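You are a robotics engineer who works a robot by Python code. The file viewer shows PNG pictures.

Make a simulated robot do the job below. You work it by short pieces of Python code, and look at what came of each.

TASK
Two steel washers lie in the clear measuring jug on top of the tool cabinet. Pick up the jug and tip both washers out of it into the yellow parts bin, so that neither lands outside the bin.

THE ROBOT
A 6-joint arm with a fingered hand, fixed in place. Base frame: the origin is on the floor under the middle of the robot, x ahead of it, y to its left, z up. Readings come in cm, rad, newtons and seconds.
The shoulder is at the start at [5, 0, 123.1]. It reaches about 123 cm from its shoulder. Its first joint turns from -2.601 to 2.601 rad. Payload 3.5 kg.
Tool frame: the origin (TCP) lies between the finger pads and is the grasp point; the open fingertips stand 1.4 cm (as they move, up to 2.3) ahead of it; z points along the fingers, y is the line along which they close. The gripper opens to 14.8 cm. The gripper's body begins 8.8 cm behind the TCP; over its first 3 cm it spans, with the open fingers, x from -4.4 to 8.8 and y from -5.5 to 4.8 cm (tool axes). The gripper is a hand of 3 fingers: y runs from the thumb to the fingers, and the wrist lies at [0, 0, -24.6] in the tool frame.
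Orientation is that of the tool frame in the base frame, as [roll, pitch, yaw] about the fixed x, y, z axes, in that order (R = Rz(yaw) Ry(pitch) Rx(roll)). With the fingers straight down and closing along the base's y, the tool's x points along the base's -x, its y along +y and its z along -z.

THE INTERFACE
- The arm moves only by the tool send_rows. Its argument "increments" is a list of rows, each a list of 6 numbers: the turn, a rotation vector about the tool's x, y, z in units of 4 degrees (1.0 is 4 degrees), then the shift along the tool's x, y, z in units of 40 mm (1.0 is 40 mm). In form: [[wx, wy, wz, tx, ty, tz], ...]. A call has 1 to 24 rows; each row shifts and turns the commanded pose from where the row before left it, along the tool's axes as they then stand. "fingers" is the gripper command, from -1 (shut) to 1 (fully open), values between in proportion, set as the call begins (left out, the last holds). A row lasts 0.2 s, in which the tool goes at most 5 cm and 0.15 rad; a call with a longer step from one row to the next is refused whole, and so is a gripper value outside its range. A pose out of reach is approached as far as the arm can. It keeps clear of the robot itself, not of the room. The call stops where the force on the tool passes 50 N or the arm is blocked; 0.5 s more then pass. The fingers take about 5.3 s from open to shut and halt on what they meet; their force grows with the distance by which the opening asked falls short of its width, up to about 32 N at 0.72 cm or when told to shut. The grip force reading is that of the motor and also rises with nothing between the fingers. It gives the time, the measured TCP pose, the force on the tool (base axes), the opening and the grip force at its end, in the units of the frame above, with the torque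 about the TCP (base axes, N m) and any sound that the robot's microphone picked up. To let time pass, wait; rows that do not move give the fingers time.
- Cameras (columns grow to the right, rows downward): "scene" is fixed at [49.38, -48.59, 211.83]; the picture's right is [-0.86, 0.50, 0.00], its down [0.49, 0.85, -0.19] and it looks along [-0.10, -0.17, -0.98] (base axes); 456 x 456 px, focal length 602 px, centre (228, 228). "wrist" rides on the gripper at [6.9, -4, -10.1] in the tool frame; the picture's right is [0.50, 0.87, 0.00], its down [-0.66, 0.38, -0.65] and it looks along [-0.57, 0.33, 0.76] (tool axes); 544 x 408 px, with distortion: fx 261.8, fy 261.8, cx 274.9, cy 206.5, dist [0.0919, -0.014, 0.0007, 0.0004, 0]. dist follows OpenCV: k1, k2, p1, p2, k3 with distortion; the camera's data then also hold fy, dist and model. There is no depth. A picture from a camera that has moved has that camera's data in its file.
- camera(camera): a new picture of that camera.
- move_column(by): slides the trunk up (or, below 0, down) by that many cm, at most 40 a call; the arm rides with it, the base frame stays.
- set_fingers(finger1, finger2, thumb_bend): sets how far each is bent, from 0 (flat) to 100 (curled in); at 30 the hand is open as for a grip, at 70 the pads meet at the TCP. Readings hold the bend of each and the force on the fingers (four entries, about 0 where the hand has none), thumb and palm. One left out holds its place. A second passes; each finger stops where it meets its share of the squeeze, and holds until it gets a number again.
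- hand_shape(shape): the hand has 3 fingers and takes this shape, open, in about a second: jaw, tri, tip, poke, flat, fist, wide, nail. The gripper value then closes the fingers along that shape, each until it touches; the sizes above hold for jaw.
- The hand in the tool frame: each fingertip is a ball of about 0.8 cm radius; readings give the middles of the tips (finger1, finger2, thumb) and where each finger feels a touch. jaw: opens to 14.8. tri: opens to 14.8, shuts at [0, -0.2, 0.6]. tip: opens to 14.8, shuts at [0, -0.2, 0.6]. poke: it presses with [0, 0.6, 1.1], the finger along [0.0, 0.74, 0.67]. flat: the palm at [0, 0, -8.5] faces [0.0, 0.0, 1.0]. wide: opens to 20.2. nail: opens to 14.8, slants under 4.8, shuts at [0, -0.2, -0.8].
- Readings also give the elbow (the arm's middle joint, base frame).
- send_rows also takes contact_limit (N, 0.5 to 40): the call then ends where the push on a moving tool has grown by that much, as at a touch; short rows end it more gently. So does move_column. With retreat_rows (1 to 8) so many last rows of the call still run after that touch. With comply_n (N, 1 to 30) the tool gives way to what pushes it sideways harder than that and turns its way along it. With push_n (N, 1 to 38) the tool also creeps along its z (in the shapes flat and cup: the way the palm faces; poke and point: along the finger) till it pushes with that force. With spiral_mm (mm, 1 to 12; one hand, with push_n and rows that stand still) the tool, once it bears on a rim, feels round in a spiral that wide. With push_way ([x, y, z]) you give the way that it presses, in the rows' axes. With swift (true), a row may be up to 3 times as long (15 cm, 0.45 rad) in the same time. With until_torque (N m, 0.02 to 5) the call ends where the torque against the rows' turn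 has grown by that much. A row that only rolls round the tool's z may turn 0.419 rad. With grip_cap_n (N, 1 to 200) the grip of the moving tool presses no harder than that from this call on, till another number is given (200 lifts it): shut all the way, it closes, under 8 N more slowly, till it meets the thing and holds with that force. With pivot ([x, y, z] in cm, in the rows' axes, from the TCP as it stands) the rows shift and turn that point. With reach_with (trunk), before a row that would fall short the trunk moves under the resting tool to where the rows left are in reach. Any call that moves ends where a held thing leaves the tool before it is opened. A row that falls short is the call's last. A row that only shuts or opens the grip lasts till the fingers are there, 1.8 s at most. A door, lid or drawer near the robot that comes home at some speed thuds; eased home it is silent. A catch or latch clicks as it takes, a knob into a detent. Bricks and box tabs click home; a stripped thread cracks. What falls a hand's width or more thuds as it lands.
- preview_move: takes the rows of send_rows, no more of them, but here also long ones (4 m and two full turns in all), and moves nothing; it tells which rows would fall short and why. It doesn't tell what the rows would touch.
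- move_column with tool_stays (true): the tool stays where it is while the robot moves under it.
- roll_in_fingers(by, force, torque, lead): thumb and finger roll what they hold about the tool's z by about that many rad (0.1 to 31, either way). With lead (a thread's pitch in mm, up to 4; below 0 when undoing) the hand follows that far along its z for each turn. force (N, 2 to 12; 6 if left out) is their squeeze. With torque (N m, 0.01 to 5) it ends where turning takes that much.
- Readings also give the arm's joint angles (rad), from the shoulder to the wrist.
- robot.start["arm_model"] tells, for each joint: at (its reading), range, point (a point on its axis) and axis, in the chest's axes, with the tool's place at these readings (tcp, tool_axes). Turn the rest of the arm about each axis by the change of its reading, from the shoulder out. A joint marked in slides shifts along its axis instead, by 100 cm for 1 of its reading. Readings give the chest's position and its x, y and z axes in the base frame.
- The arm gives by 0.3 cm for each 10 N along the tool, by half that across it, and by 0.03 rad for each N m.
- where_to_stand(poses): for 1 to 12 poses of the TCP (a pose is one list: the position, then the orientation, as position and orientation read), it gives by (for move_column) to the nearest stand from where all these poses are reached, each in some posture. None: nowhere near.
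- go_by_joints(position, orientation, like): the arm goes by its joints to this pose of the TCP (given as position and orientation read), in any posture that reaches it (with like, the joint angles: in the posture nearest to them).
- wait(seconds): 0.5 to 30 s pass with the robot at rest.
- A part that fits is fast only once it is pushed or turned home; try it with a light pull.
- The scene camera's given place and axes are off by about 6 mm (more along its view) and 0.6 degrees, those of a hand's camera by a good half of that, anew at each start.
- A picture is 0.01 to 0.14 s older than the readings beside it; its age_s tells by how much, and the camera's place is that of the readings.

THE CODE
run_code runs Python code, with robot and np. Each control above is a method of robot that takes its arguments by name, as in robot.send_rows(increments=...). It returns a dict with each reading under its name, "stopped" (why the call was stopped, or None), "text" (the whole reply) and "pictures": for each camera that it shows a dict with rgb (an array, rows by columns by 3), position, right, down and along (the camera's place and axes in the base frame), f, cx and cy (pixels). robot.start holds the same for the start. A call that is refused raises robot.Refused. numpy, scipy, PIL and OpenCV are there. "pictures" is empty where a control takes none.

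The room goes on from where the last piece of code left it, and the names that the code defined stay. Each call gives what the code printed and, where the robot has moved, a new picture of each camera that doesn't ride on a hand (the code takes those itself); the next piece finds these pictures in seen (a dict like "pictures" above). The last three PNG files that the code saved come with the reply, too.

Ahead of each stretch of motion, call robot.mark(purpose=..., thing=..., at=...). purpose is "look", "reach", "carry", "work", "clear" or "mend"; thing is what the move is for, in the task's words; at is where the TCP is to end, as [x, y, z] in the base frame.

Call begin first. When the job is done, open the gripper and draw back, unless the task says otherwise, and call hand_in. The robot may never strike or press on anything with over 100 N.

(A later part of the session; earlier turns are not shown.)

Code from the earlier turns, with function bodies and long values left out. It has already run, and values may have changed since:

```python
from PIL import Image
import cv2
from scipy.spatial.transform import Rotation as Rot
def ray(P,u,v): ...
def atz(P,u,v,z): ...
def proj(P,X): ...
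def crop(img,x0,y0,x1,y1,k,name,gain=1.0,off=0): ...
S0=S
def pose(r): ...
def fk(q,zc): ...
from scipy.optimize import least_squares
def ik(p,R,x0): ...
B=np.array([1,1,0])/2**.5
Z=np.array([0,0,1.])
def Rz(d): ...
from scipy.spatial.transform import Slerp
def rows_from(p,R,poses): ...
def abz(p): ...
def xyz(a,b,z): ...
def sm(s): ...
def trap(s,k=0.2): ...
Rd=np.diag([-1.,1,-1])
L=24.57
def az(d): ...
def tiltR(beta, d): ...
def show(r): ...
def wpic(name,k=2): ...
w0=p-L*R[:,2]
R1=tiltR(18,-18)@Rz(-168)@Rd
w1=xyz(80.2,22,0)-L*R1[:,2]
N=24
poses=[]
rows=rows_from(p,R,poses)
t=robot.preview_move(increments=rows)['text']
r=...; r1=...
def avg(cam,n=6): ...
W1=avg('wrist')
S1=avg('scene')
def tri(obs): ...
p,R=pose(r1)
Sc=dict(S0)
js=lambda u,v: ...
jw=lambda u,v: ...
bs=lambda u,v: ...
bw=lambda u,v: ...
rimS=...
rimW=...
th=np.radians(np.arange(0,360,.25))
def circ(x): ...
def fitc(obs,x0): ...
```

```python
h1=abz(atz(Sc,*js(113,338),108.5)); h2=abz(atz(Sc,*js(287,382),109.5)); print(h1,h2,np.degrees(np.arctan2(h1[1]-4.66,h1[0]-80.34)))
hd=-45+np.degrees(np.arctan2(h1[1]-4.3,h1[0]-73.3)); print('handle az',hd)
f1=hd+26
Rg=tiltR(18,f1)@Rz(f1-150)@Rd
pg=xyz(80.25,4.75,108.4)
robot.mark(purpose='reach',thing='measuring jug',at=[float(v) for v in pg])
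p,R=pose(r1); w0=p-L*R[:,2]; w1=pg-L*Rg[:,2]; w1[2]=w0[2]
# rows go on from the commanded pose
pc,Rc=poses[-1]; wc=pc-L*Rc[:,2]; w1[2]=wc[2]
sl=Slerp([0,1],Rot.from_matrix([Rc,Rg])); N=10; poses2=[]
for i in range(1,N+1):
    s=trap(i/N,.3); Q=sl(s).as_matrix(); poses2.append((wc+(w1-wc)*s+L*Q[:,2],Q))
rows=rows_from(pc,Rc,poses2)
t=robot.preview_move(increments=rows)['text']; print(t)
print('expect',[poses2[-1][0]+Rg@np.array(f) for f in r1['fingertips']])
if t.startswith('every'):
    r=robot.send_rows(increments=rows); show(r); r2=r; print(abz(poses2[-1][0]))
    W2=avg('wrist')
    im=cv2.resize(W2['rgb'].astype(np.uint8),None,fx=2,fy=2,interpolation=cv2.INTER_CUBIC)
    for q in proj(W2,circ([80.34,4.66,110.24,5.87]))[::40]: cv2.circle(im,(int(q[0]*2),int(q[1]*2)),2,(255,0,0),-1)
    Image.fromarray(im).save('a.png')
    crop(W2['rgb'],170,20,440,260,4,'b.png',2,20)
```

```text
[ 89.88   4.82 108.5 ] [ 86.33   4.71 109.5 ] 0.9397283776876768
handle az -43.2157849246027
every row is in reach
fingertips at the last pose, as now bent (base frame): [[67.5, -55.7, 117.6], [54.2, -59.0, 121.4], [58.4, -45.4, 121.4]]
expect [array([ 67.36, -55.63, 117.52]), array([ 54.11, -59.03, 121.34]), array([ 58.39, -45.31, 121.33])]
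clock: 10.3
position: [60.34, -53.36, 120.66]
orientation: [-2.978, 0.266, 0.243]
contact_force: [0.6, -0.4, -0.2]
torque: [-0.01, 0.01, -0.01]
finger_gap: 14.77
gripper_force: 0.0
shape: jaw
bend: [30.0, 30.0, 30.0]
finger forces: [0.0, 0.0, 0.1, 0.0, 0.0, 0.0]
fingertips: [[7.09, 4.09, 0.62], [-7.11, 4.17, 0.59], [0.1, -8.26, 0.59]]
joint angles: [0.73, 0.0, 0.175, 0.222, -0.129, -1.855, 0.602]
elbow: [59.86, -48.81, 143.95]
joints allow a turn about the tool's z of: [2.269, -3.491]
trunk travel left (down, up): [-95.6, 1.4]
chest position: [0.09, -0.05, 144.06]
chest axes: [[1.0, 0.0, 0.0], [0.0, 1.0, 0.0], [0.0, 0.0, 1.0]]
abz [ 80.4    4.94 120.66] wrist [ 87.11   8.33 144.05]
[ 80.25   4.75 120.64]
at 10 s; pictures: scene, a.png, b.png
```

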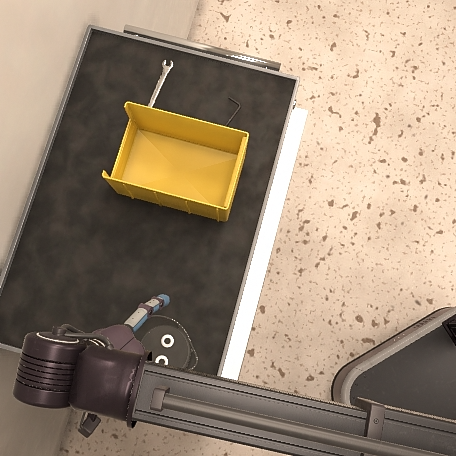

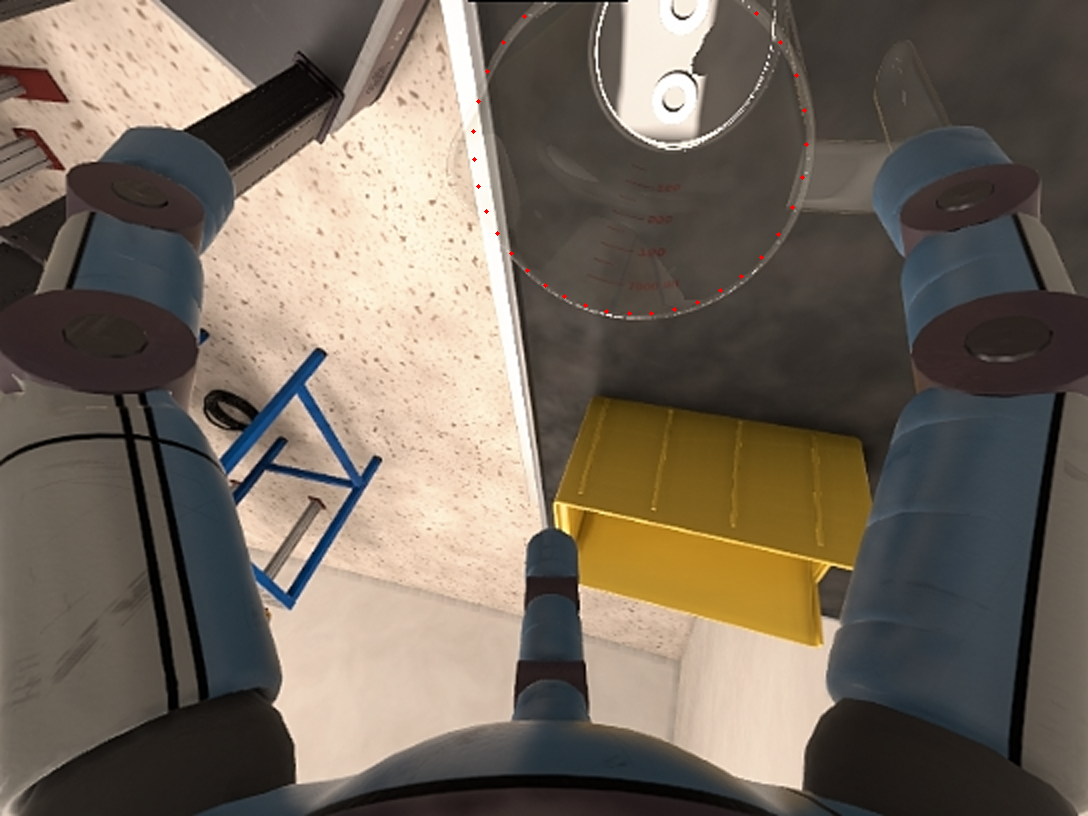

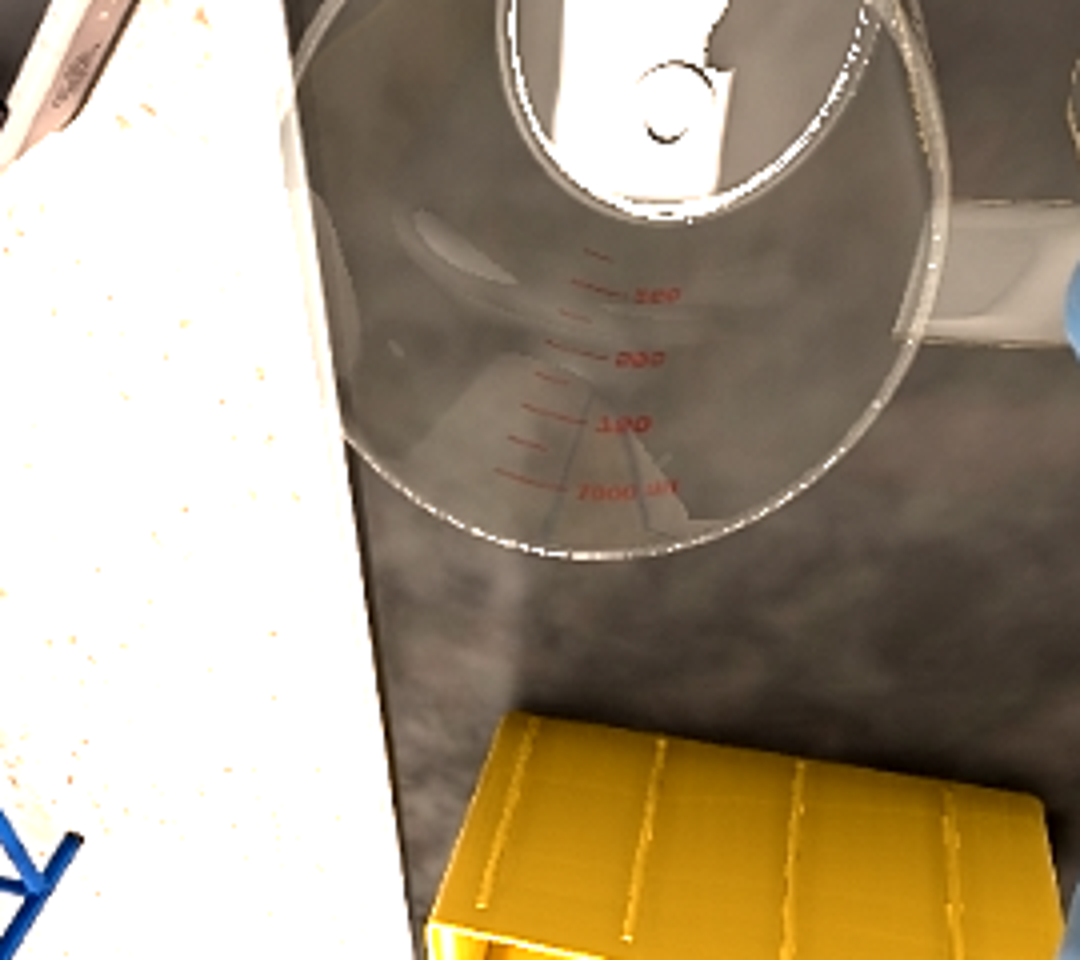

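```python
he=[abz(atz(W2,170+1000/4,20+v/4,109.5)) for v in (203,344)]; print(he)
p,R=pose(r2); tips=abz([p+R@np.array(f) for f in r2['fingertips']]); print(tips, np.linalg.norm(tips[:,:2]-[80.4,4.65],axis=1))
if tips[0,1]-he[0][1]>1.6:
    r=robot.move_column(by=108.4-p[2],contact_limit=6); show(r); r3=r
    W3=avg('wrist')
    im=cv2.resize(np.clip(W3['rgb']*1.3,0,255).astype(np.uint8),None,fx=2,fy=2,interpolation=cv2.INTER_CUBIC)
    for q in proj(W3,circ([80.34,4.66,110.24,5.87]))[::40]: cv2.circle(im,(int(q[0]*2),int(q[1]*2)),2,(255,0,0),-1)
    Image.fromarray(im).save('a.png')
```

```text
[array([ 87.05,   5.98, 109.5 ]), array([ 87.84,   3.68, 109.5 ])]
[[ 87.13   8.48 117.56]
 [ 80.13  -3.3  121.31]
 [ 73.49   9.45 121.37]] [7.74 7.95 8.41]
clock: 18.4
position: [60.31, -53.43, 108.58]
orientation: [-2.978, 0.266, 0.243]
contact_force: [-0.6, -0.8, -0.3]
torque: [0.05, -0.04, 0.01]
finger_gap: 14.77
gripper_force: 0.0
shape: jaw
bend: [30.0, 30.0, 30.0]
finger forces: [0.0, 0.1, 0.0, 0.0, 0.0, 0.0]
fingertips: [[7.09, 4.09, 0.62], [-7.11, 4.17, 0.59], [0.1, -8.26, 0.59]]
joint angles: [0.73, 0.0, 0.176, 0.222, -0.129, -1.855, 0.602]
elbow: [59.89, -49.18, 131.84]
trunk travel left (down, up): [-83.3, 13.7]
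chest position: [0.05, 0.04, 131.77]
chest axes: [[1.0, 0.0, 0.0], [0.0, 1.0, 0.0001], [0.0, -0.0001, 1.0]]
abz [ 80.43   4.86 108.58] wrist [ 87.14   8.26 131.97]
at 18 s; pictures: scene, a.png
```

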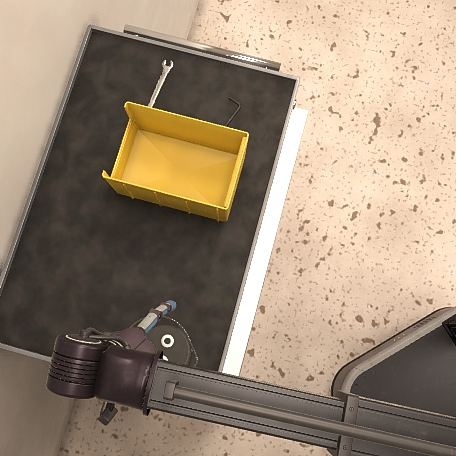

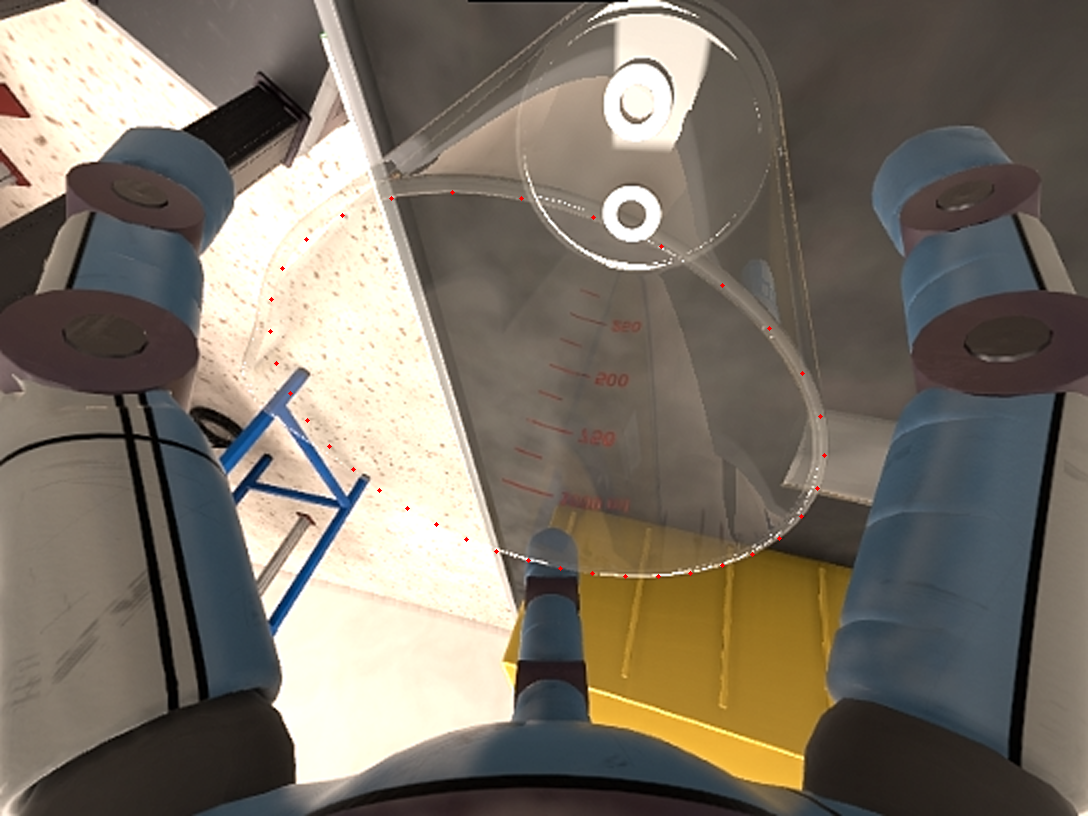

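```python
r=robot.send_rows(increments=[[0]*6],fingers=-1,grip_cap_n=18); show(r); r4=r
W4=avg('wrist')
def over(P,pts,name='a.png',g=1.2):
    im=cv2.resize(np.clip(P['rgb']*g,0,255).astype(np.uint8),None,fx=2,fy=2,interpolation=cv2.INTER_CUBIC)
    for q in proj(P,pts): cv2.circle(im,(int(q[0]*2),int(q[1]*2)),2,(255,0,0),-1)
    Image.fromarray(im).save(name)
rim0=circ([80.34,4.66,110.24,5.87])[::40]
over(W4,rim0)
```

```text
clock: 20.7
position: [60.31, -53.4, 108.58]
orientation: [-2.981, 0.266, 0.242]
contact_force: [-1.1, 0.1, 2.5]
mean force: [0.05, -0.09, 0.44]
torque: [-0.05, -0.14, -0.04]
finger_gap: 11.5
gripper_force: 17.6
shape: jaw
bend: [39.0, 39.0, 39.0]
finger forces: [15.4, 16.0, 0.1, 0.1, 17.3, 0.0]
fingertips: [[5.54, 3.25, 0.62], [-5.58, 3.32, 0.65], [-0.01, -6.41, 0.61]]
touch: [[5.17, 3.12, 0.61], [-5.14, 3.18, 0.16], [-0.1, -5.98, -0.77]]
joint angles: [0.73, 0.0, 0.176, 0.222, -0.127, -1.852, 0.602]
elbow: [59.75, -49.3, 131.81]
joints allow a turn about the tool's z of: [2.269, -3.491]
trunk travel left (down, up): [-83.3, 13.7]
chest position: [0.03, 0.06, 131.78]
chest axes: [[1.0, 0.0001, 0.0002], [-0.0001, 1.0, -0.0001], [-0.0002, 0.0001, 1.0]]
abz [ 80.41   4.89 108.58] wrist [ 87.06   8.31 131.98]
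at 21 s; pictures: scene, a.png
```

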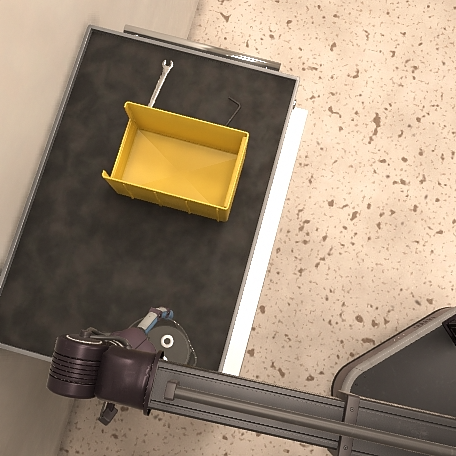

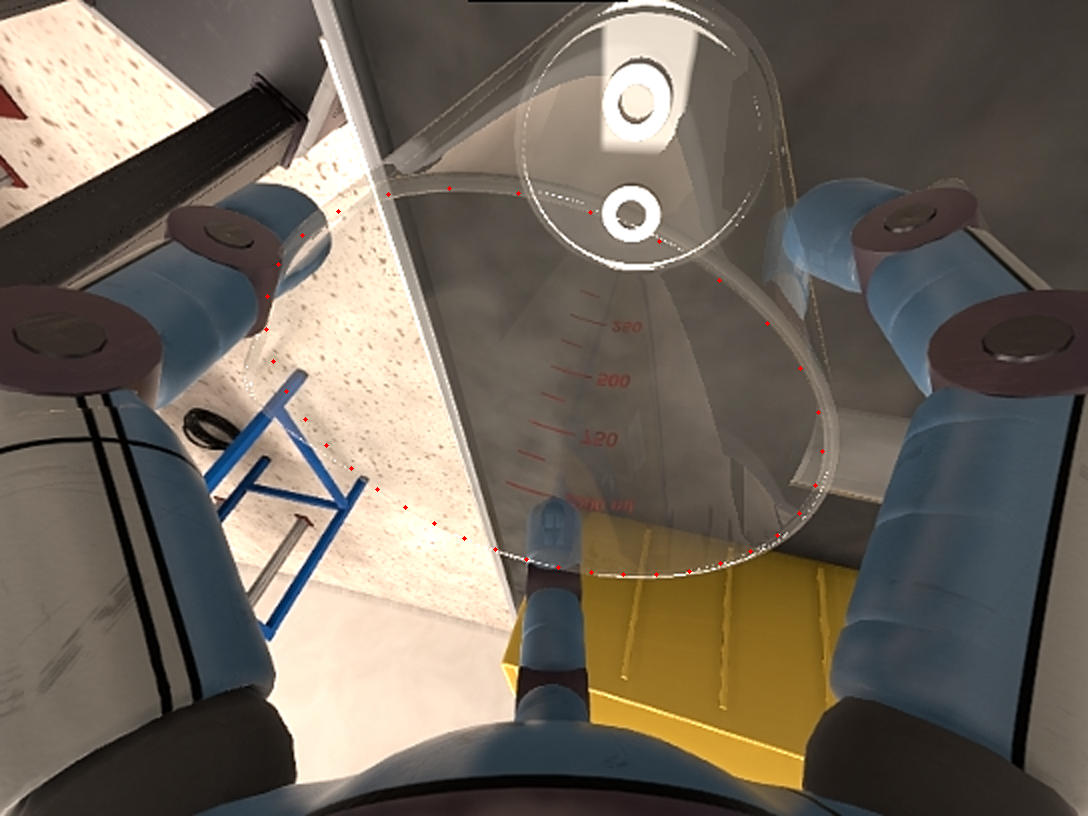

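```python
pG,RG=pose(r4); wG=pG-L*RG[:,2]
jc=xyz(80.42,4.72,0); sd=az(136.8); sp=np.cross(Z,sd)
pts=[]
for z in np.linspace(95.8,110.3,12):
    rr=4.6+(z-95.8)/14.5*1.4
    for t in np.radians(np.arange(0,360,12)): pts.append(jc+z*Z+rr*(np.cos(t)*sd+np.sin(t)*sp))
for z in np.linspace(100,110,6):
    for e in(-1.2,1.2): pts.append(jc+z*Z-10.3*sd+e*sp)
spout=jc+7.2*sd+110.2*Z; pts.append(spout)
toT=lambda X:(np.array(X)-pG)@RG
jugT=toT(pts); spT=toT(spout); rimT=toT(rim0+xyz(.08,.06,0)); upT=RG.T@Z; sdT=RG.T@sd
hp=[];hr=[]
for z in np.linspace(-29,-8.5,18):
    for t in np.radians(np.arange(0,360,12)): hp.append([4.9*np.cos(t),4.9*np.sin(t),z]);hr.append(0)
hp.append([7,-4,-11]);hr.append(3)
for d in (30,150,270):
    ch=np.array([[3.7,-9],[7.3,-4.5],[6.6,-.9],[6.4,.6]])
    for k in range(3):
        for s in np.linspace(0,1,6):
            q=ch[k]*(1-s)+ch[k+1]*s; hp.append(az(d)*q[0]+Z*q[1]);hr.append(1.2)
allT=np.r_[jugT,np.array(hp)]; allr=np.r_[np.zeros(len(jugT)),hr]
boxes={'back':([75.5,-37,95],[77.6,-22.1,108.3]),'near':([75.5,-22.7,95],[98.4,-22.1,108.4]),'far':([75.5,-37,95],[98.4,-36.4,108.4]),'front':([97.3,-37,95],[98.4,-22.1,103]),'cab':([67,-57,0],[115,12.3,95.8]),'wall':([114,-200,0],[130,200,300])}
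def clear(p,R):
    X=abz(p+allT@R.T); o={}
    for k,(lo,hi) in boxes.items():
        d=np.linalg.norm(np.maximum(np.maximum(np.array(lo)-X,X-np.array(hi)),0),axis=1)-allr; o[k]=round(float(d.min()),1)
    return o
def jugR(theta,tw): return Rot.from_rotvec(-B*np.radians(theta)).as_matrix()@Rz(tw)@RG
TW=-5
x=np.array([.73,.4,-.127,-1.85,.6,1.32])
for t in (30,60,88,95,100,105,110,120,130,140):
    R=jugR(t,TW); w=xyz(63.5,-26.6,119); p=w+L*R[:,2]; x=ik(p,R,x)
    print(t,abz(p+R@spT),'axis',abz(p+R@toT(jc+110.2*Z)),clear(p,R),x)
robot.mark(purpose='carry',thing='measuring jug',at=[float(v) for v in xyz(63.5,-26.6,119)+L*jugR(88,TW)[:,2]])
r=robot.move_column(by=8); show(r); r5=r
W5=avg('wrist'); p,R=pose(r); over(W5,p+rimT@R.T)
```

```text
30 [ 62.16 -29.2   93.08] axis [ 68.39 -29.6   96.67] {'back': -0.9, 'near': 2.4, 'far': 3.2, 'front': 15.0, 'cab': -1.2, 'wall': 31.5} [ 1.25  0.23  0.   -1.31  0.22  1.19]
60 [ 75.3  -29.2   95.88] axis [ 78.9  -29.6  102.11] {'back': -1.2, 'near': -0.6, 'far': -0.9, 'front': 3.6, 'cab': 0.0, 'wall': 20.3} [ 1.25  0.23  0.28 -0.85  0.14  1.19]
88 [ 84.77 -29.2  104.13] axis [ 85.03 -29.6  111.31] {'back': 0.6, 'near': 0.5, 'far': 0.9, 'front': 3.1, 'cab': 8.3, 'wall': 14.4} [ 1.25  0.23  0.79 -0.47 -0.22  1.19]
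95 [ 86.43 -29.2  106.83] axis [ 85.8  -29.6  113.99] {'back': 2.8, 'near': 0.7, 'far': 2.9, 'front': 7.0, 'cab': 11.0, 'wall': 13.5} [ 1.25  0.23  1.04 -0.4  -0.43  1.19]
100 [ 87.4  -29.2  108.88] axis [ 86.15 -29.6  115.96] {'back': 4.2, 'near': 1.9, 'far': 4.2, 'front': 9.5, 'cab': 13.1, 'wall': 12.9} [ 1.25  0.23  1.25 -0.37 -0.62  1.19]
105 [ 88.19 -29.2  111.  ] axis [ 86.33 -29.6  117.94] {'back': 5.4, 'near': 3.5, 'far': 5.8, 'front': 11.9, 'cab': 15.2, 'wall': 12.6} [ 1.25  0.23  1.5  -0.35 -0.83  1.19]
110 [ 88.8  -29.2  113.18] axis [ 86.34 -29.6  119.94] {'back': 6.5, 'near': 5.2, 'far': 7.6, 'front': 13.3, 'cab': 17.4, 'wall': 12.6} [ 1.25  0.23  1.75 -0.35 -1.06  1.19]
120 [ 89.42 -29.2  117.66] axis [ 85.83 -29.6  123.89] {'back': 8.3, 'near': 8.8, 'far': 10.9, 'front': 16.6, 'cab': 18.5, 'wall': 13.4} [ 1.25  0.23  2.18 -0.42 -1.44  1.19]
130 [ 89.26 -29.2  122.18] axis [ 84.64 -29.6  127.69] {'back': 9.7, 'near': 10.3, 'far': 12.2, 'front': 20.8, 'cab': 17.9, 'wall': 15.4} [ 1.25  0.23  2.48 -0.52 -1.69  1.19]
140 [ 88.32 -29.2  126.61] axis [ 82.81 -29.6  131.23] {'back': 10.7, 'near': 11.2, 'far': 13.1, 'front': 25.1, 'cab': 17.3, 'wall': 18.4} [ 1.25  0.23  2.69 -0.66 -1.84  1.19]
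clock: 22.1
position: [60.37, -53.47, 116.55]
orientation: [-2.979, 0.272, 0.244]
contact_force: [-0.7, 0.3, -1.9]
torque: [0.0, 0.0, -0.01]
finger_gap: 11.5
gripper_force: 18.6
shape: jaw
bend: [39.0, 39.0, 39.0]
finger forces: [15.3, 16.0, 0.1, 0.1, 16.8, 0.1]
fingertips: [[5.54, 3.25, 0.62], [-5.58, 3.32, 0.65], [-0.01, -6.41, 0.61]]
touch: [[5.11, 3.03, 0.79], [-5.23, 3.17, 0.32], [-0.12, -5.99, -0.79]]
joint angles: [0.73, 0.0, 0.176, 0.222, -0.133, -1.857, 0.602]
elbow: [60.03, -49.22, 139.91]
trunk travel left (down, up): [-91.3, 5.7]
chest position: [0.04, -0.01, 139.92]
chest axes: [[1.0, 0.0, 0.0001], [0.0, 1.0, 0.0001], [-0.0001, -0.0001, 1.0]]
abz [ 80.5    4.88 116.55] wrist [ 87.26   8.41 139.9 ]
at 22 s; pictures: scene, a.png
```

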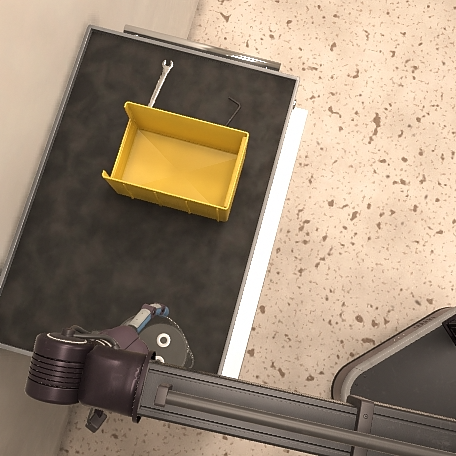

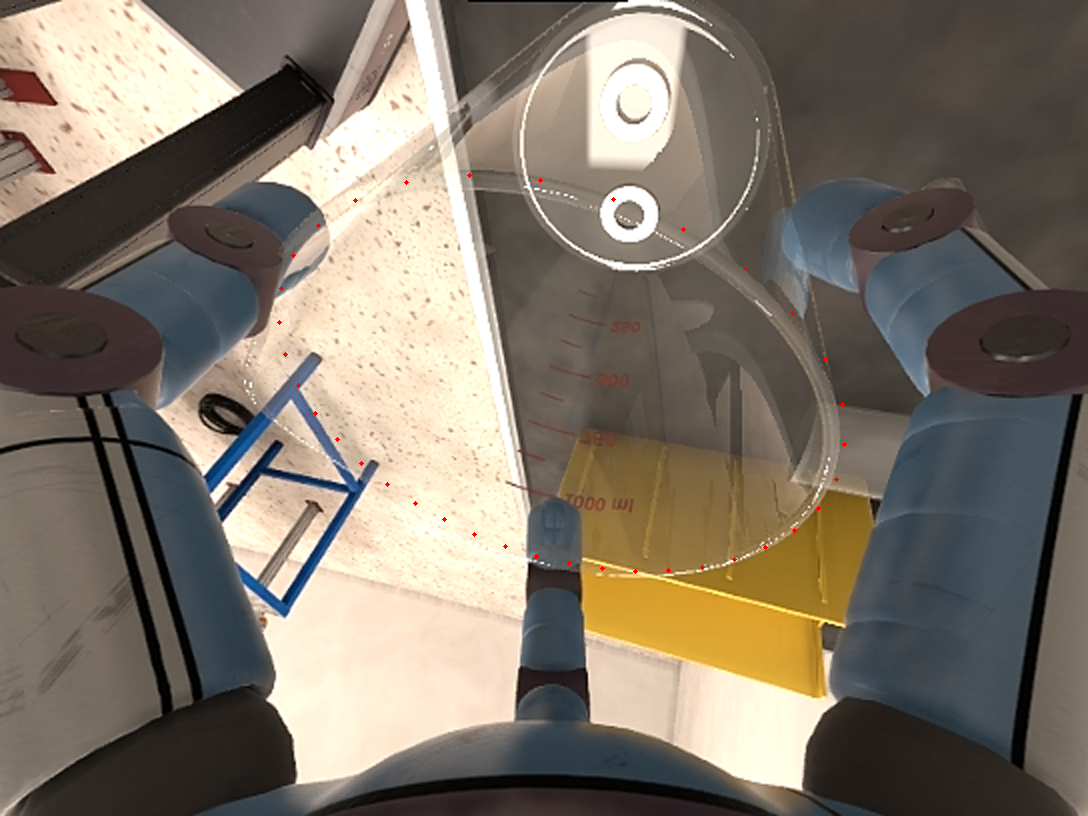

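```python
p,R=pose(r5); w0=p-L*R[:,2]; w1=xyz(63.5,-26.9,w0[2])
E=Rot.from_matrix(R@RG.T).as_rotvec()
N=24; poses=[]
for i in range(1,N+1):
    s=trap(i/N,.25); Q=Rot.from_rotvec(E*(1-s)).as_matrix()@jugR(88*s,TW*s)
    poses.append((w0+(w1-w0)*s**1.15+L*Q[:,2],Q))
cl=[min(clear(*q).values()) for q in poses]; print(cl)
rows=rows_from(p,R,poses)
t=robot.preview_move(increments=rows)['text']; print(t)
if t.startswith('every') and min(cl)>2.5:
    r=robot.send_rows(increments=rows); show(r); r6=r; print(abz(poses[-1][0]))
    W6=avg('wrist'); p,R=pose(r)
    binrim=np.array([xyz(a,b,108.3) for a in np.linspace(75.6,98.3,8) for b in (-22.2,-36.8)])
    over(W6,np.r_[p+rimT@R.T,binrim]); print('tilt',np.degrees(np.arccos((R@upT)[2])),'spout',abz(p+R@spT))
    S6=avg('scene'); crop(S6['rgb'],30,40,330,280,4,'b.png')
```

```text
[7.9, 7.7, 7.3, 6.9, 6.5, 6.3, 6.2, 6.5, 7.0, 7.8, 8.4, 6.7, 5.1, 4.2, 4.4, 5.6, 7.6, 10.2, 12.5, 13.1, 13.6, 14.0, 14.3, 14.4]
every row is in reach
fingertips at the last pose, as now bent (base frame): [[43.7, -82.6, 137.5], [35.3, -86.6, 131.3], [42.5, -79.2, 127.0]]
clock: 27.4
position: [40.25, -82.35, 132.07]
orientation: [1.963, -0.597, 0.441]
contact_force: [-0.5, 0.1, -2.2]
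torque: [0.07, 0.07, -0.01]
finger_gap: 11.53
gripper_force: 18.0
shape: jaw
bend: [40.0, 39.0, 39.0]
finger forces: [14.2, 16.1, 0.0, 0.0, 17.6, 0.1]
fingertips: [[5.57, 3.2, 0.65], [-5.58, 3.32, 0.65], [-0.01, -6.41, 0.61]]
touch: [[5.09, 3.01, 0.77], [-5.22, 3.13, 0.28], [-0.09, -6.04, -0.82]]
joint angles: [1.257, 0.0, 0.096, 0.138, 0.808, -0.475, -0.236]
elbow: [22.87, -54.3, 140.06]
joints allow a turn about the tool's z of: [3.142, -2.793]
trunk travel left (down, up): [-91.3, 5.7]
chest position: [-0.05, -0.2, 139.84]
chest axes: [[1.0, 0.0, 0.0], [0.0, 1.0, 0.0002], [0.0, -0.0002, 1.0]]
abz [ 86.69 -29.77 132.07] wrist [ 63.54 -27.07 139.84]
[ 86.64 -29.73 132.16]
tilt 87.97215116815893 spout [ 84.82 -29.52 124.94]
at 27 s; pictures: scene, a.png, b.png
```

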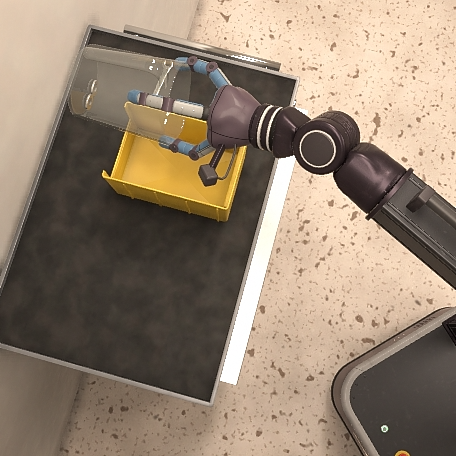

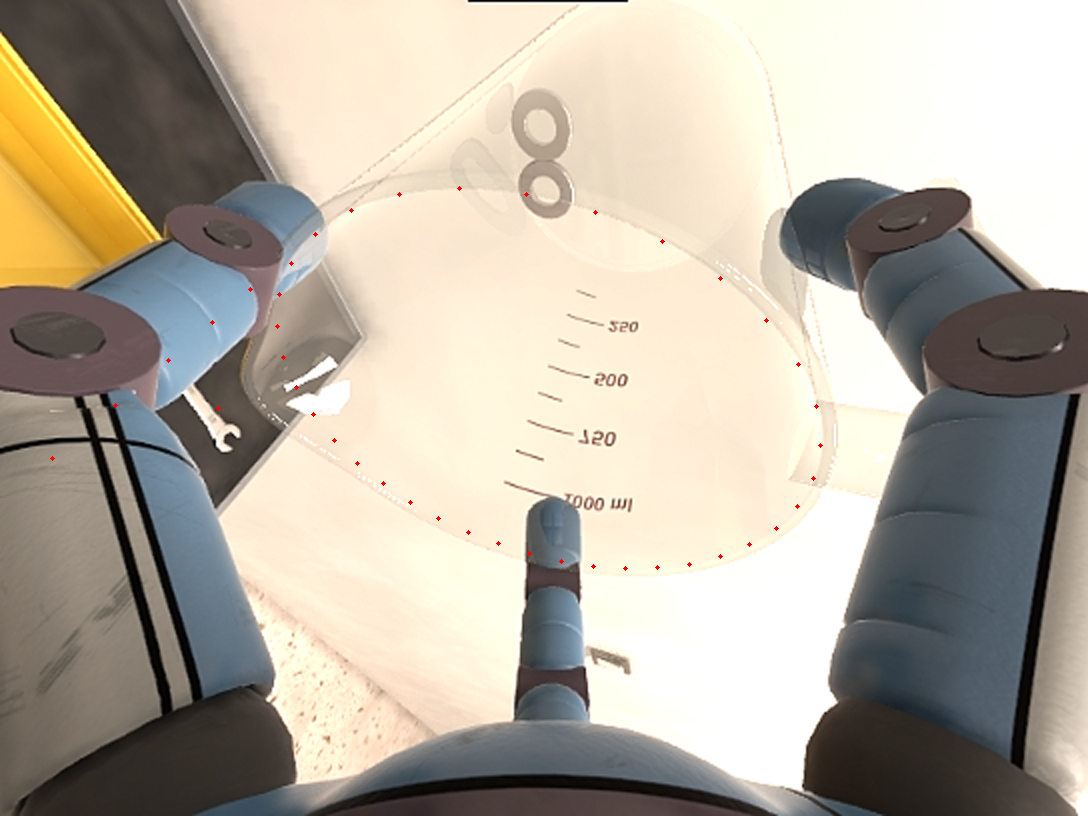

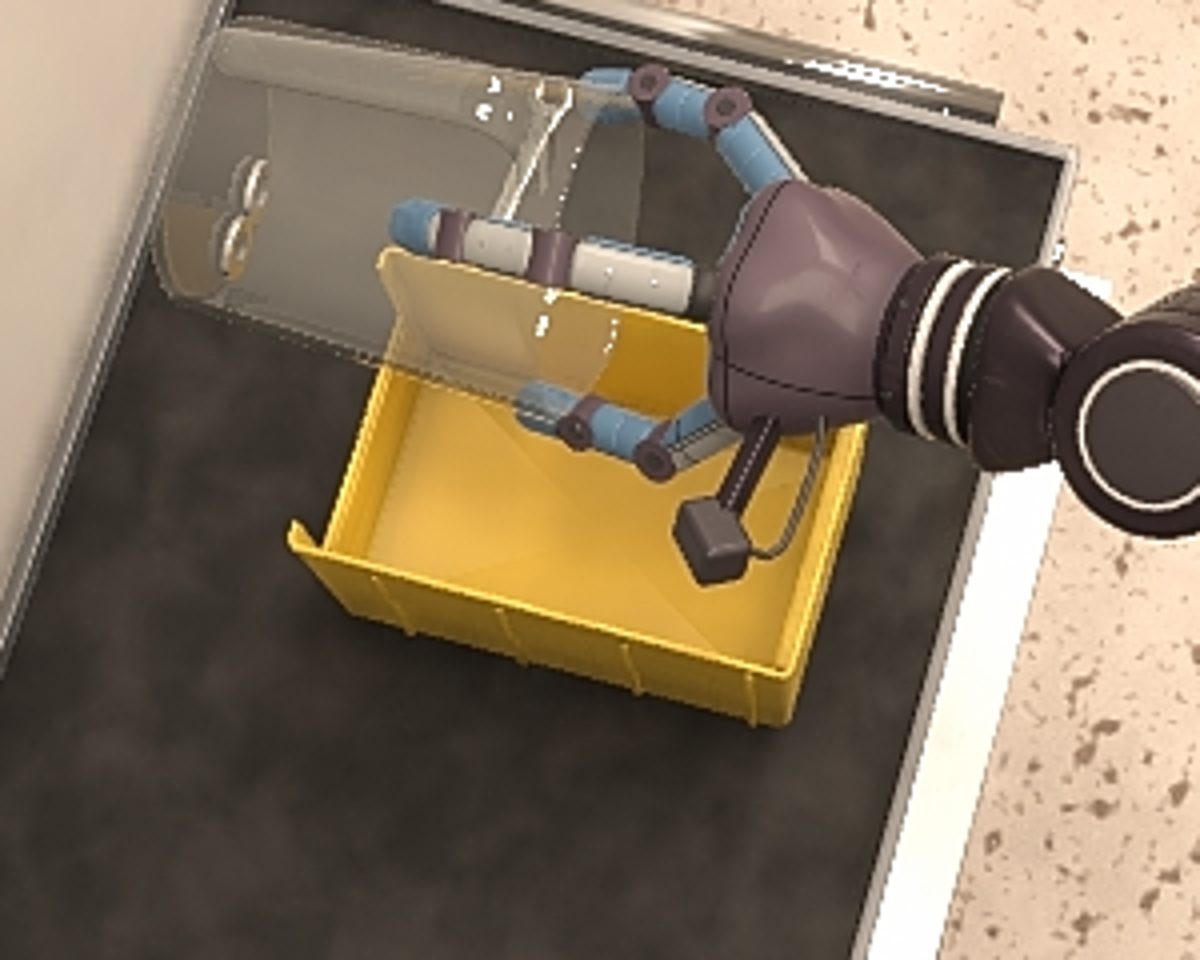

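```python
p,R=pose(r6)
def overS(P,pts,name,box=(30,40,330,280),k=4):
    x0,y0,x1,y1=box
    im=cv2.resize(np.clip(P['rgb'][y0:y1,x0:x1],0,255).astype(np.uint8),None,fx=k,fy=k,interpolation=cv2.INTER_CUBIC)
    for q in proj(Sc,pts): cv2.circle(im,(int((q[0]-x0)*k),int((q[1]-y0)*k)),3,(255,0,0),-1)
    Image.fromarray(im).save(name)
overS(S6,np.r_[p+rimT@R.T,binrim,p+np.array(r6['fingertips'])@R.T,[p+R@spT]],'b.png')
for h in (122,121,120.5,120,119.5):
    q=p+Z*(h-139.84); print(h,clear(q,R),abz(q+R@spT))
```

```text
122 {'back': 2.6, 'near': 1.5, 'far': 2.8, 'front': 6.1, 'cab': 11.3, 'wall': 14.4} [ 84.82 -29.52 107.1 ]
121 {'back': 2.0, 'near': 1.0, 'far': 2.1, 'front': 5.1, 'cab': 10.3, 'wall': 14.4} [ 84.82 -29.52 106.1 ]
120.5 {'back': 1.6, 'near': 0.9, 'far': 1.8, 'front': 4.6, 'cab': 9.8, 'wall': 14.4} [ 84.82 -29.52 105.6 ]
120 {'back': 1.3, 'near': 0.9, 'far': 1.6, 'front': 4.1, 'cab': 9.3, 'wall': 14.4} [ 84.82 -29.52 105.1 ]
119.5 {'back': 1.0, 'near': 0.9, 'far': 1.3, 'front': 3.6, 'cab': 8.8, 'wall': 14.4} [ 84.82 -29.52 104.6 ]
at 27 s; pictures: b.png
```

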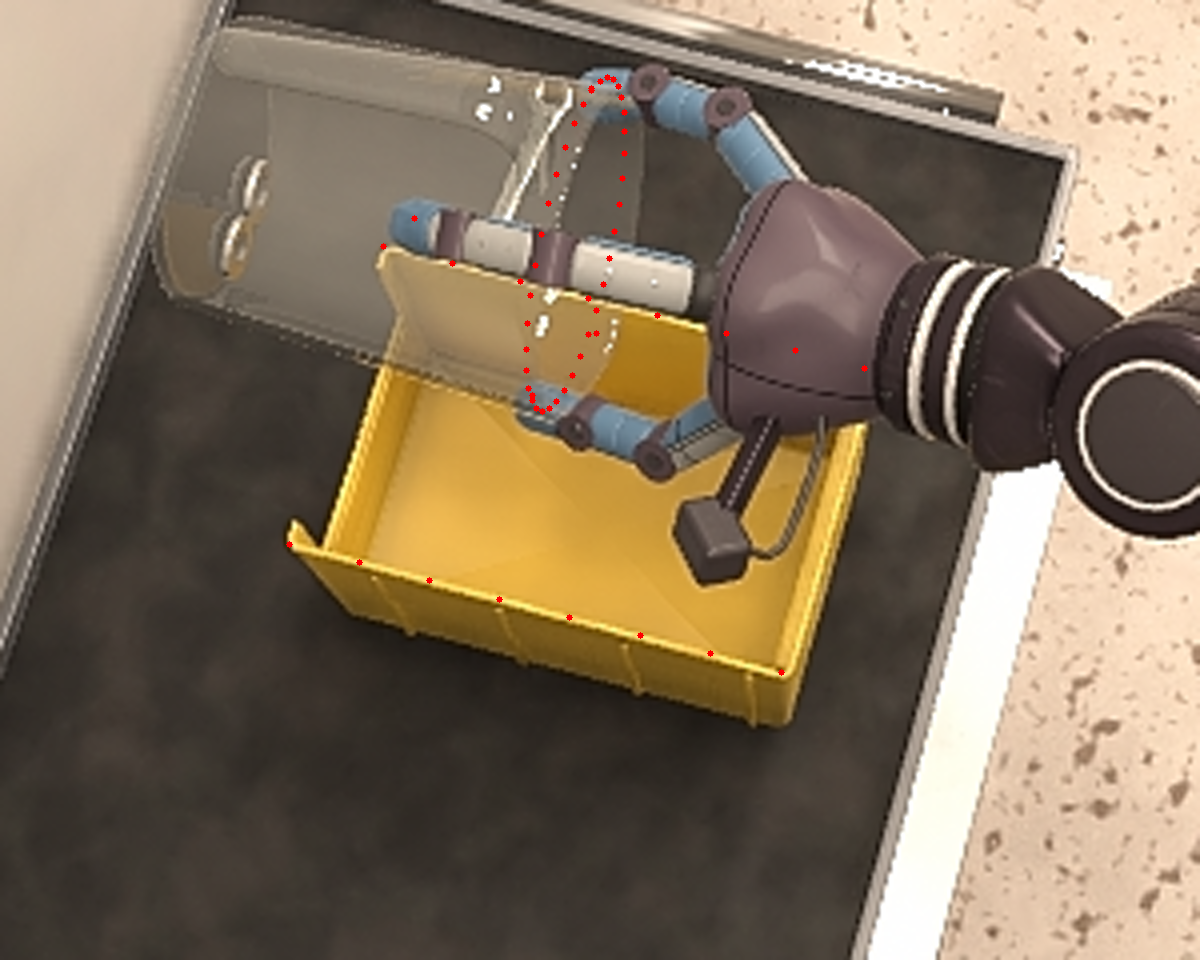

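```python
r=robot.move_column(by=121.6-139.84); show(r)
def tilt_of(R): return np.degrees(np.arccos((R@upT)[2]))
def tip_to(r,t0,t1,N,wa,wb,k=.25):
    p,R=pose(r); w0=p-L*R[:,2]; w1=xyz(wa,wb,w0[2]); ps=[]
    for i in range(1,N+1):
        s=trap(i/N,k); Q=Rot.from_rotvec(-B*np.radians((t1-t0)*s)).as_matrix()@R
        ps.append((w0+(w1-w0)*s+L*Q[:,2],Q))
    return ps,rows_from(p,R,ps)
def look(r):
    p,R=pose(r); print('tilt',tilt_of(R),'spout',abz(p+R@spT),clear(p,R))
    Wn=avg('wrist',3); crop(Wn['rgb'],0,0,544,408,2,'a.png'); Sn=avg('scene',3); crop(Sn['rgb'],30,40,330,280,4,'b.png'); return Wn,Sn
if r['stopped'] is None:
    ps,rows=tip_to(r,tilt_of(pose(r)[1]),101,9,64.0,-27.1)
    print([min(clear(*q).values()) for q in ps])
    t=robot.preview_move(increments=rows)['text']; print(t)
    if t.startswith('every'):
        robot.mark(purpose='work',thing='measuring jug, tipping the washers into the yellow parts bin',at=[float(v) for v in ps[-1][0]])
        r=robot.send_rows(increments=rows); show(r)
r7=r; W7,S7=look(r)
```

```text
clock: 30.1
position: [40.21, -82.31, 113.81]
orientation: [1.963, -0.597, 0.441]
contact_force: [0.1, 0.4, -2.5]
torque: [0.04, 0.08, -0.01]
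finger_gap: 11.53
gripper_force: 17.7
shape: jaw
bend: [40.0, 39.0, 39.0]
finger forces: [15.0, 15.8, 0.0, 0.0, 17.5, 0.0]
fingertips: [[5.57, 3.2, 0.65], [-5.58, 3.32, 0.65], [-0.01, -6.41, 0.61]]
touch: [[5.1, 2.99, 0.82], [-5.31, 3.09, 0.23], [-0.09, -6.07, -0.85]]
joint angles: [1.257, 0.0, 0.096, 0.138, 0.81, -0.475, -0.236]
elbow: [22.87, -54.6, 121.59]
trunk travel left (down, up): [-73.1, 23.9]
chest position: [-0.03, -0.1, 121.6]
chest axes: [[1.0, 0.0, 0.0], [0.0, 1.0, 0.0002], [0.0, -0.0002, 1.0]]
abz [ 86.63 -29.77 113.81] wrist [ 63.48 -27.07 121.58]
[1.3, 1.5, 2.0, 2.5, 3.0, 3.6, 4.2, 4.6, 4.7]
every row is in reach
fingertips at the last pose, as now bent (base frame): [[44.1, -83.0, 125.1], [36.7, -87.9, 118.4], [44.5, -81.2, 114.2]]
clock: 33.4
position: [41.4, -83.46, 119.14]
orientation: [1.686, -0.653, 0.604]
contact_force: [0.0, 0.2, -1.9]
torque: [0.06, 0.05, -0.01]
finger_gap: 11.52
gripper_force: 17.8
shape: jaw
bend: [40.0, 39.0, 39.0]
finger forces: [16.0, 15.4, 0.1, 0.0, 17.6, 0.0]
fingertips: [[5.57, 3.16, 0.76], [-5.58, 3.32, 0.65], [-0.01, -6.41, 0.61]]
touch: [[5.08, 3.07, 0.8], [-5.34, 3.18, 0.19], [-0.09, -6.02, -0.82]]
joint angles: [1.253, 0.0, 0.098, 0.14, 1.318, -0.368, -0.677]
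elbow: [23.02, -54.66, 121.46]
joints allow a turn about the tool's z of: [3.665, -2.269]
trunk travel left (down, up): [-73.1, 23.9]
chest position: [0.01, 0.03, 121.54]
chest axes: [[1.0, 0.0, 0.0], [0.0, 1.0, 0.0002], [0.0, -0.0002, 1.0]]
heard: thud, thud
abz [ 88.29 -29.74 119.14] wrist [ 63.97 -27.03 121.38]
tilt 101.21469984356497 spout [ 88.1  -29.52 111.77] {'back': 6.9, 'near': 4.6, 'far': 6.3, 'front': 12.3, 'cab': 16.0, 'wall': 12.3}
at 33 s; pictures: scene, a.png, b.png
```

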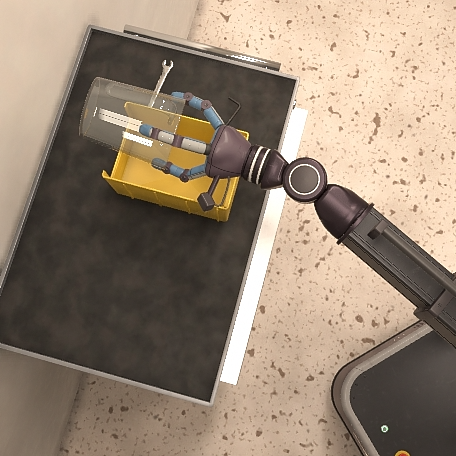

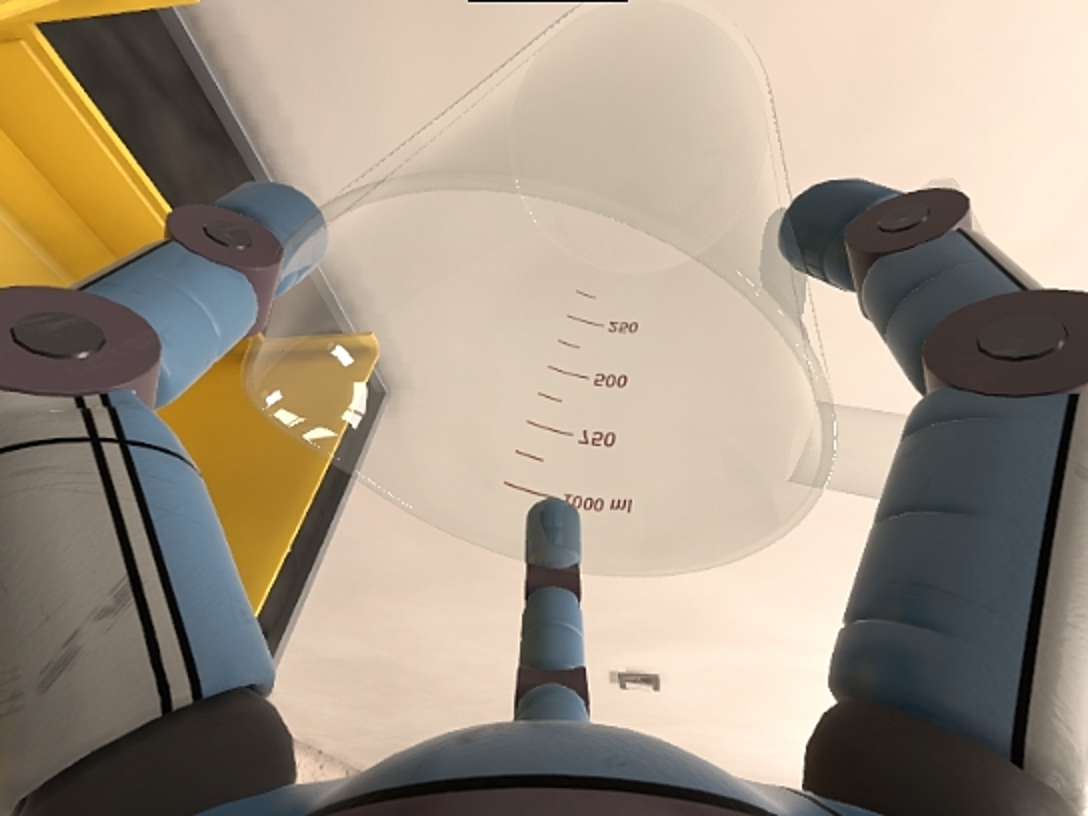

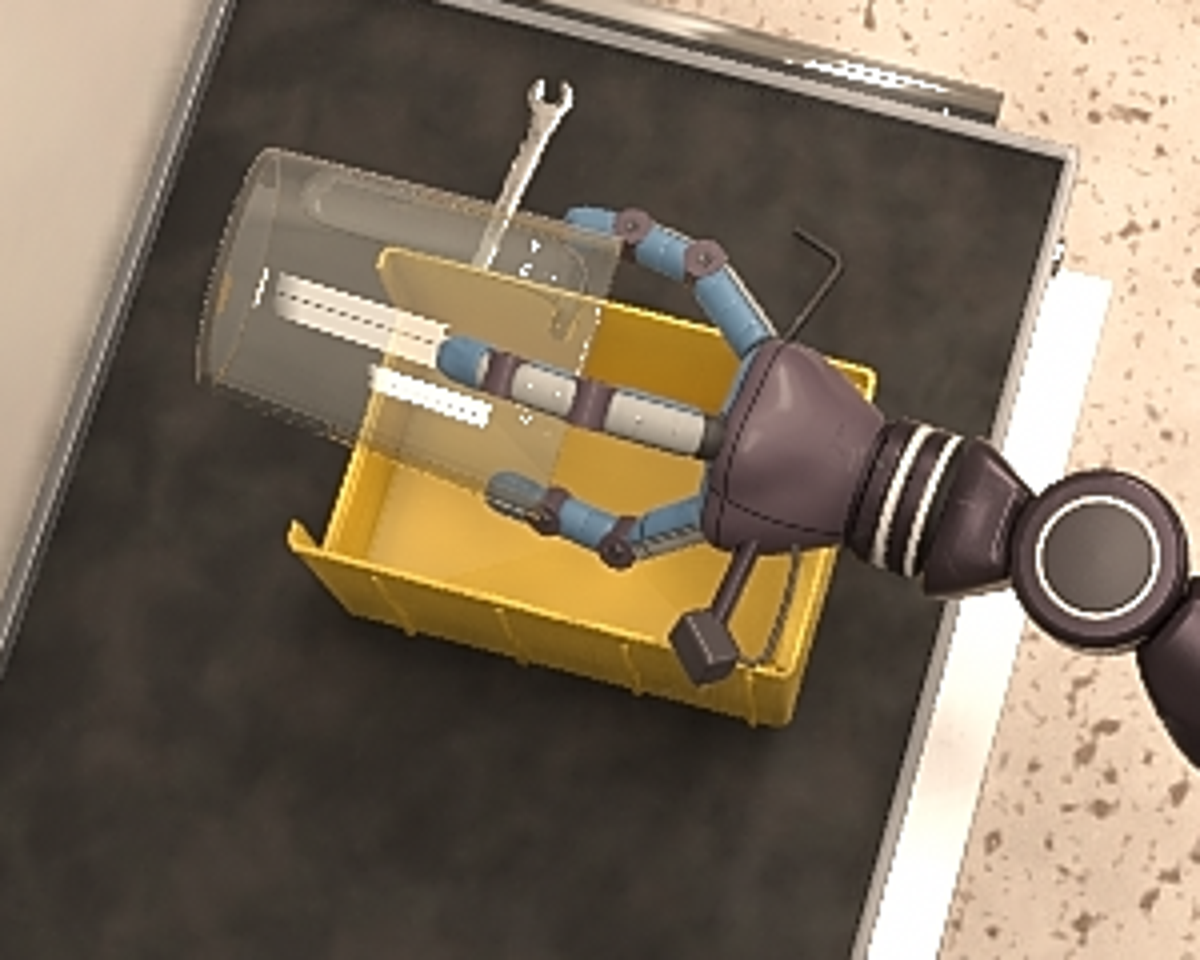

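```python
robot.mark(purpose='carry',thing='measuring jug',at=[float(v) for v in pG])
r=robot.move_column(by=140.3-121.5); show(r); r8=r; W8,S8=look(r)
```

```text
clock: 36.2
position: [41.38, -83.37, 138.01]
orientation: [1.687, -0.653, 0.604]
contact_force: [-0.4, 0.6, -1.1]
torque: [0.06, 0.03, 0.01]
finger_gap: 11.52
gripper_force: 18.1
shape: jaw
bend: [40.0, 39.0, 39.0]
finger forces: [16.0, 15.3, 0.0, 0.0, 17.5, 0.1]
fingertips: [[5.57, 3.16, 0.76], [-5.58, 3.32, 0.65], [-0.01, -6.41, 0.61]]
touch: [[5.08, 3.01, 0.74], [-5.3, 3.22, 0.17], [-0.08, -5.96, -0.82]]
joint angles: [1.253, 0.0, 0.098, 0.14, 1.316, -0.368, -0.675]
elbow: [23.06, -54.66, 140.05]
trunk travel left (down, up): [-91.9, 5.1]
chest position: [0.01, 0.05, 140.33]
chest axes: [[1.0, 0.0, 0.0], [0.0, 1.0, 0.0002], [0.0, -0.0002, 1.0]]
abz [ 88.21 -29.69 138.01] wrist [ 63.9  -26.99 140.27]
tilt 101.16998616840283 spout [ 88.01 -29.47 130.64] {'back': 23.9, 'near': 23.1, 'far': 23.3, 'front': 29.2, 'cab': 34.8, 'wall': 12.4}
at 36 s; pictures: scene, a.png, b.png
```

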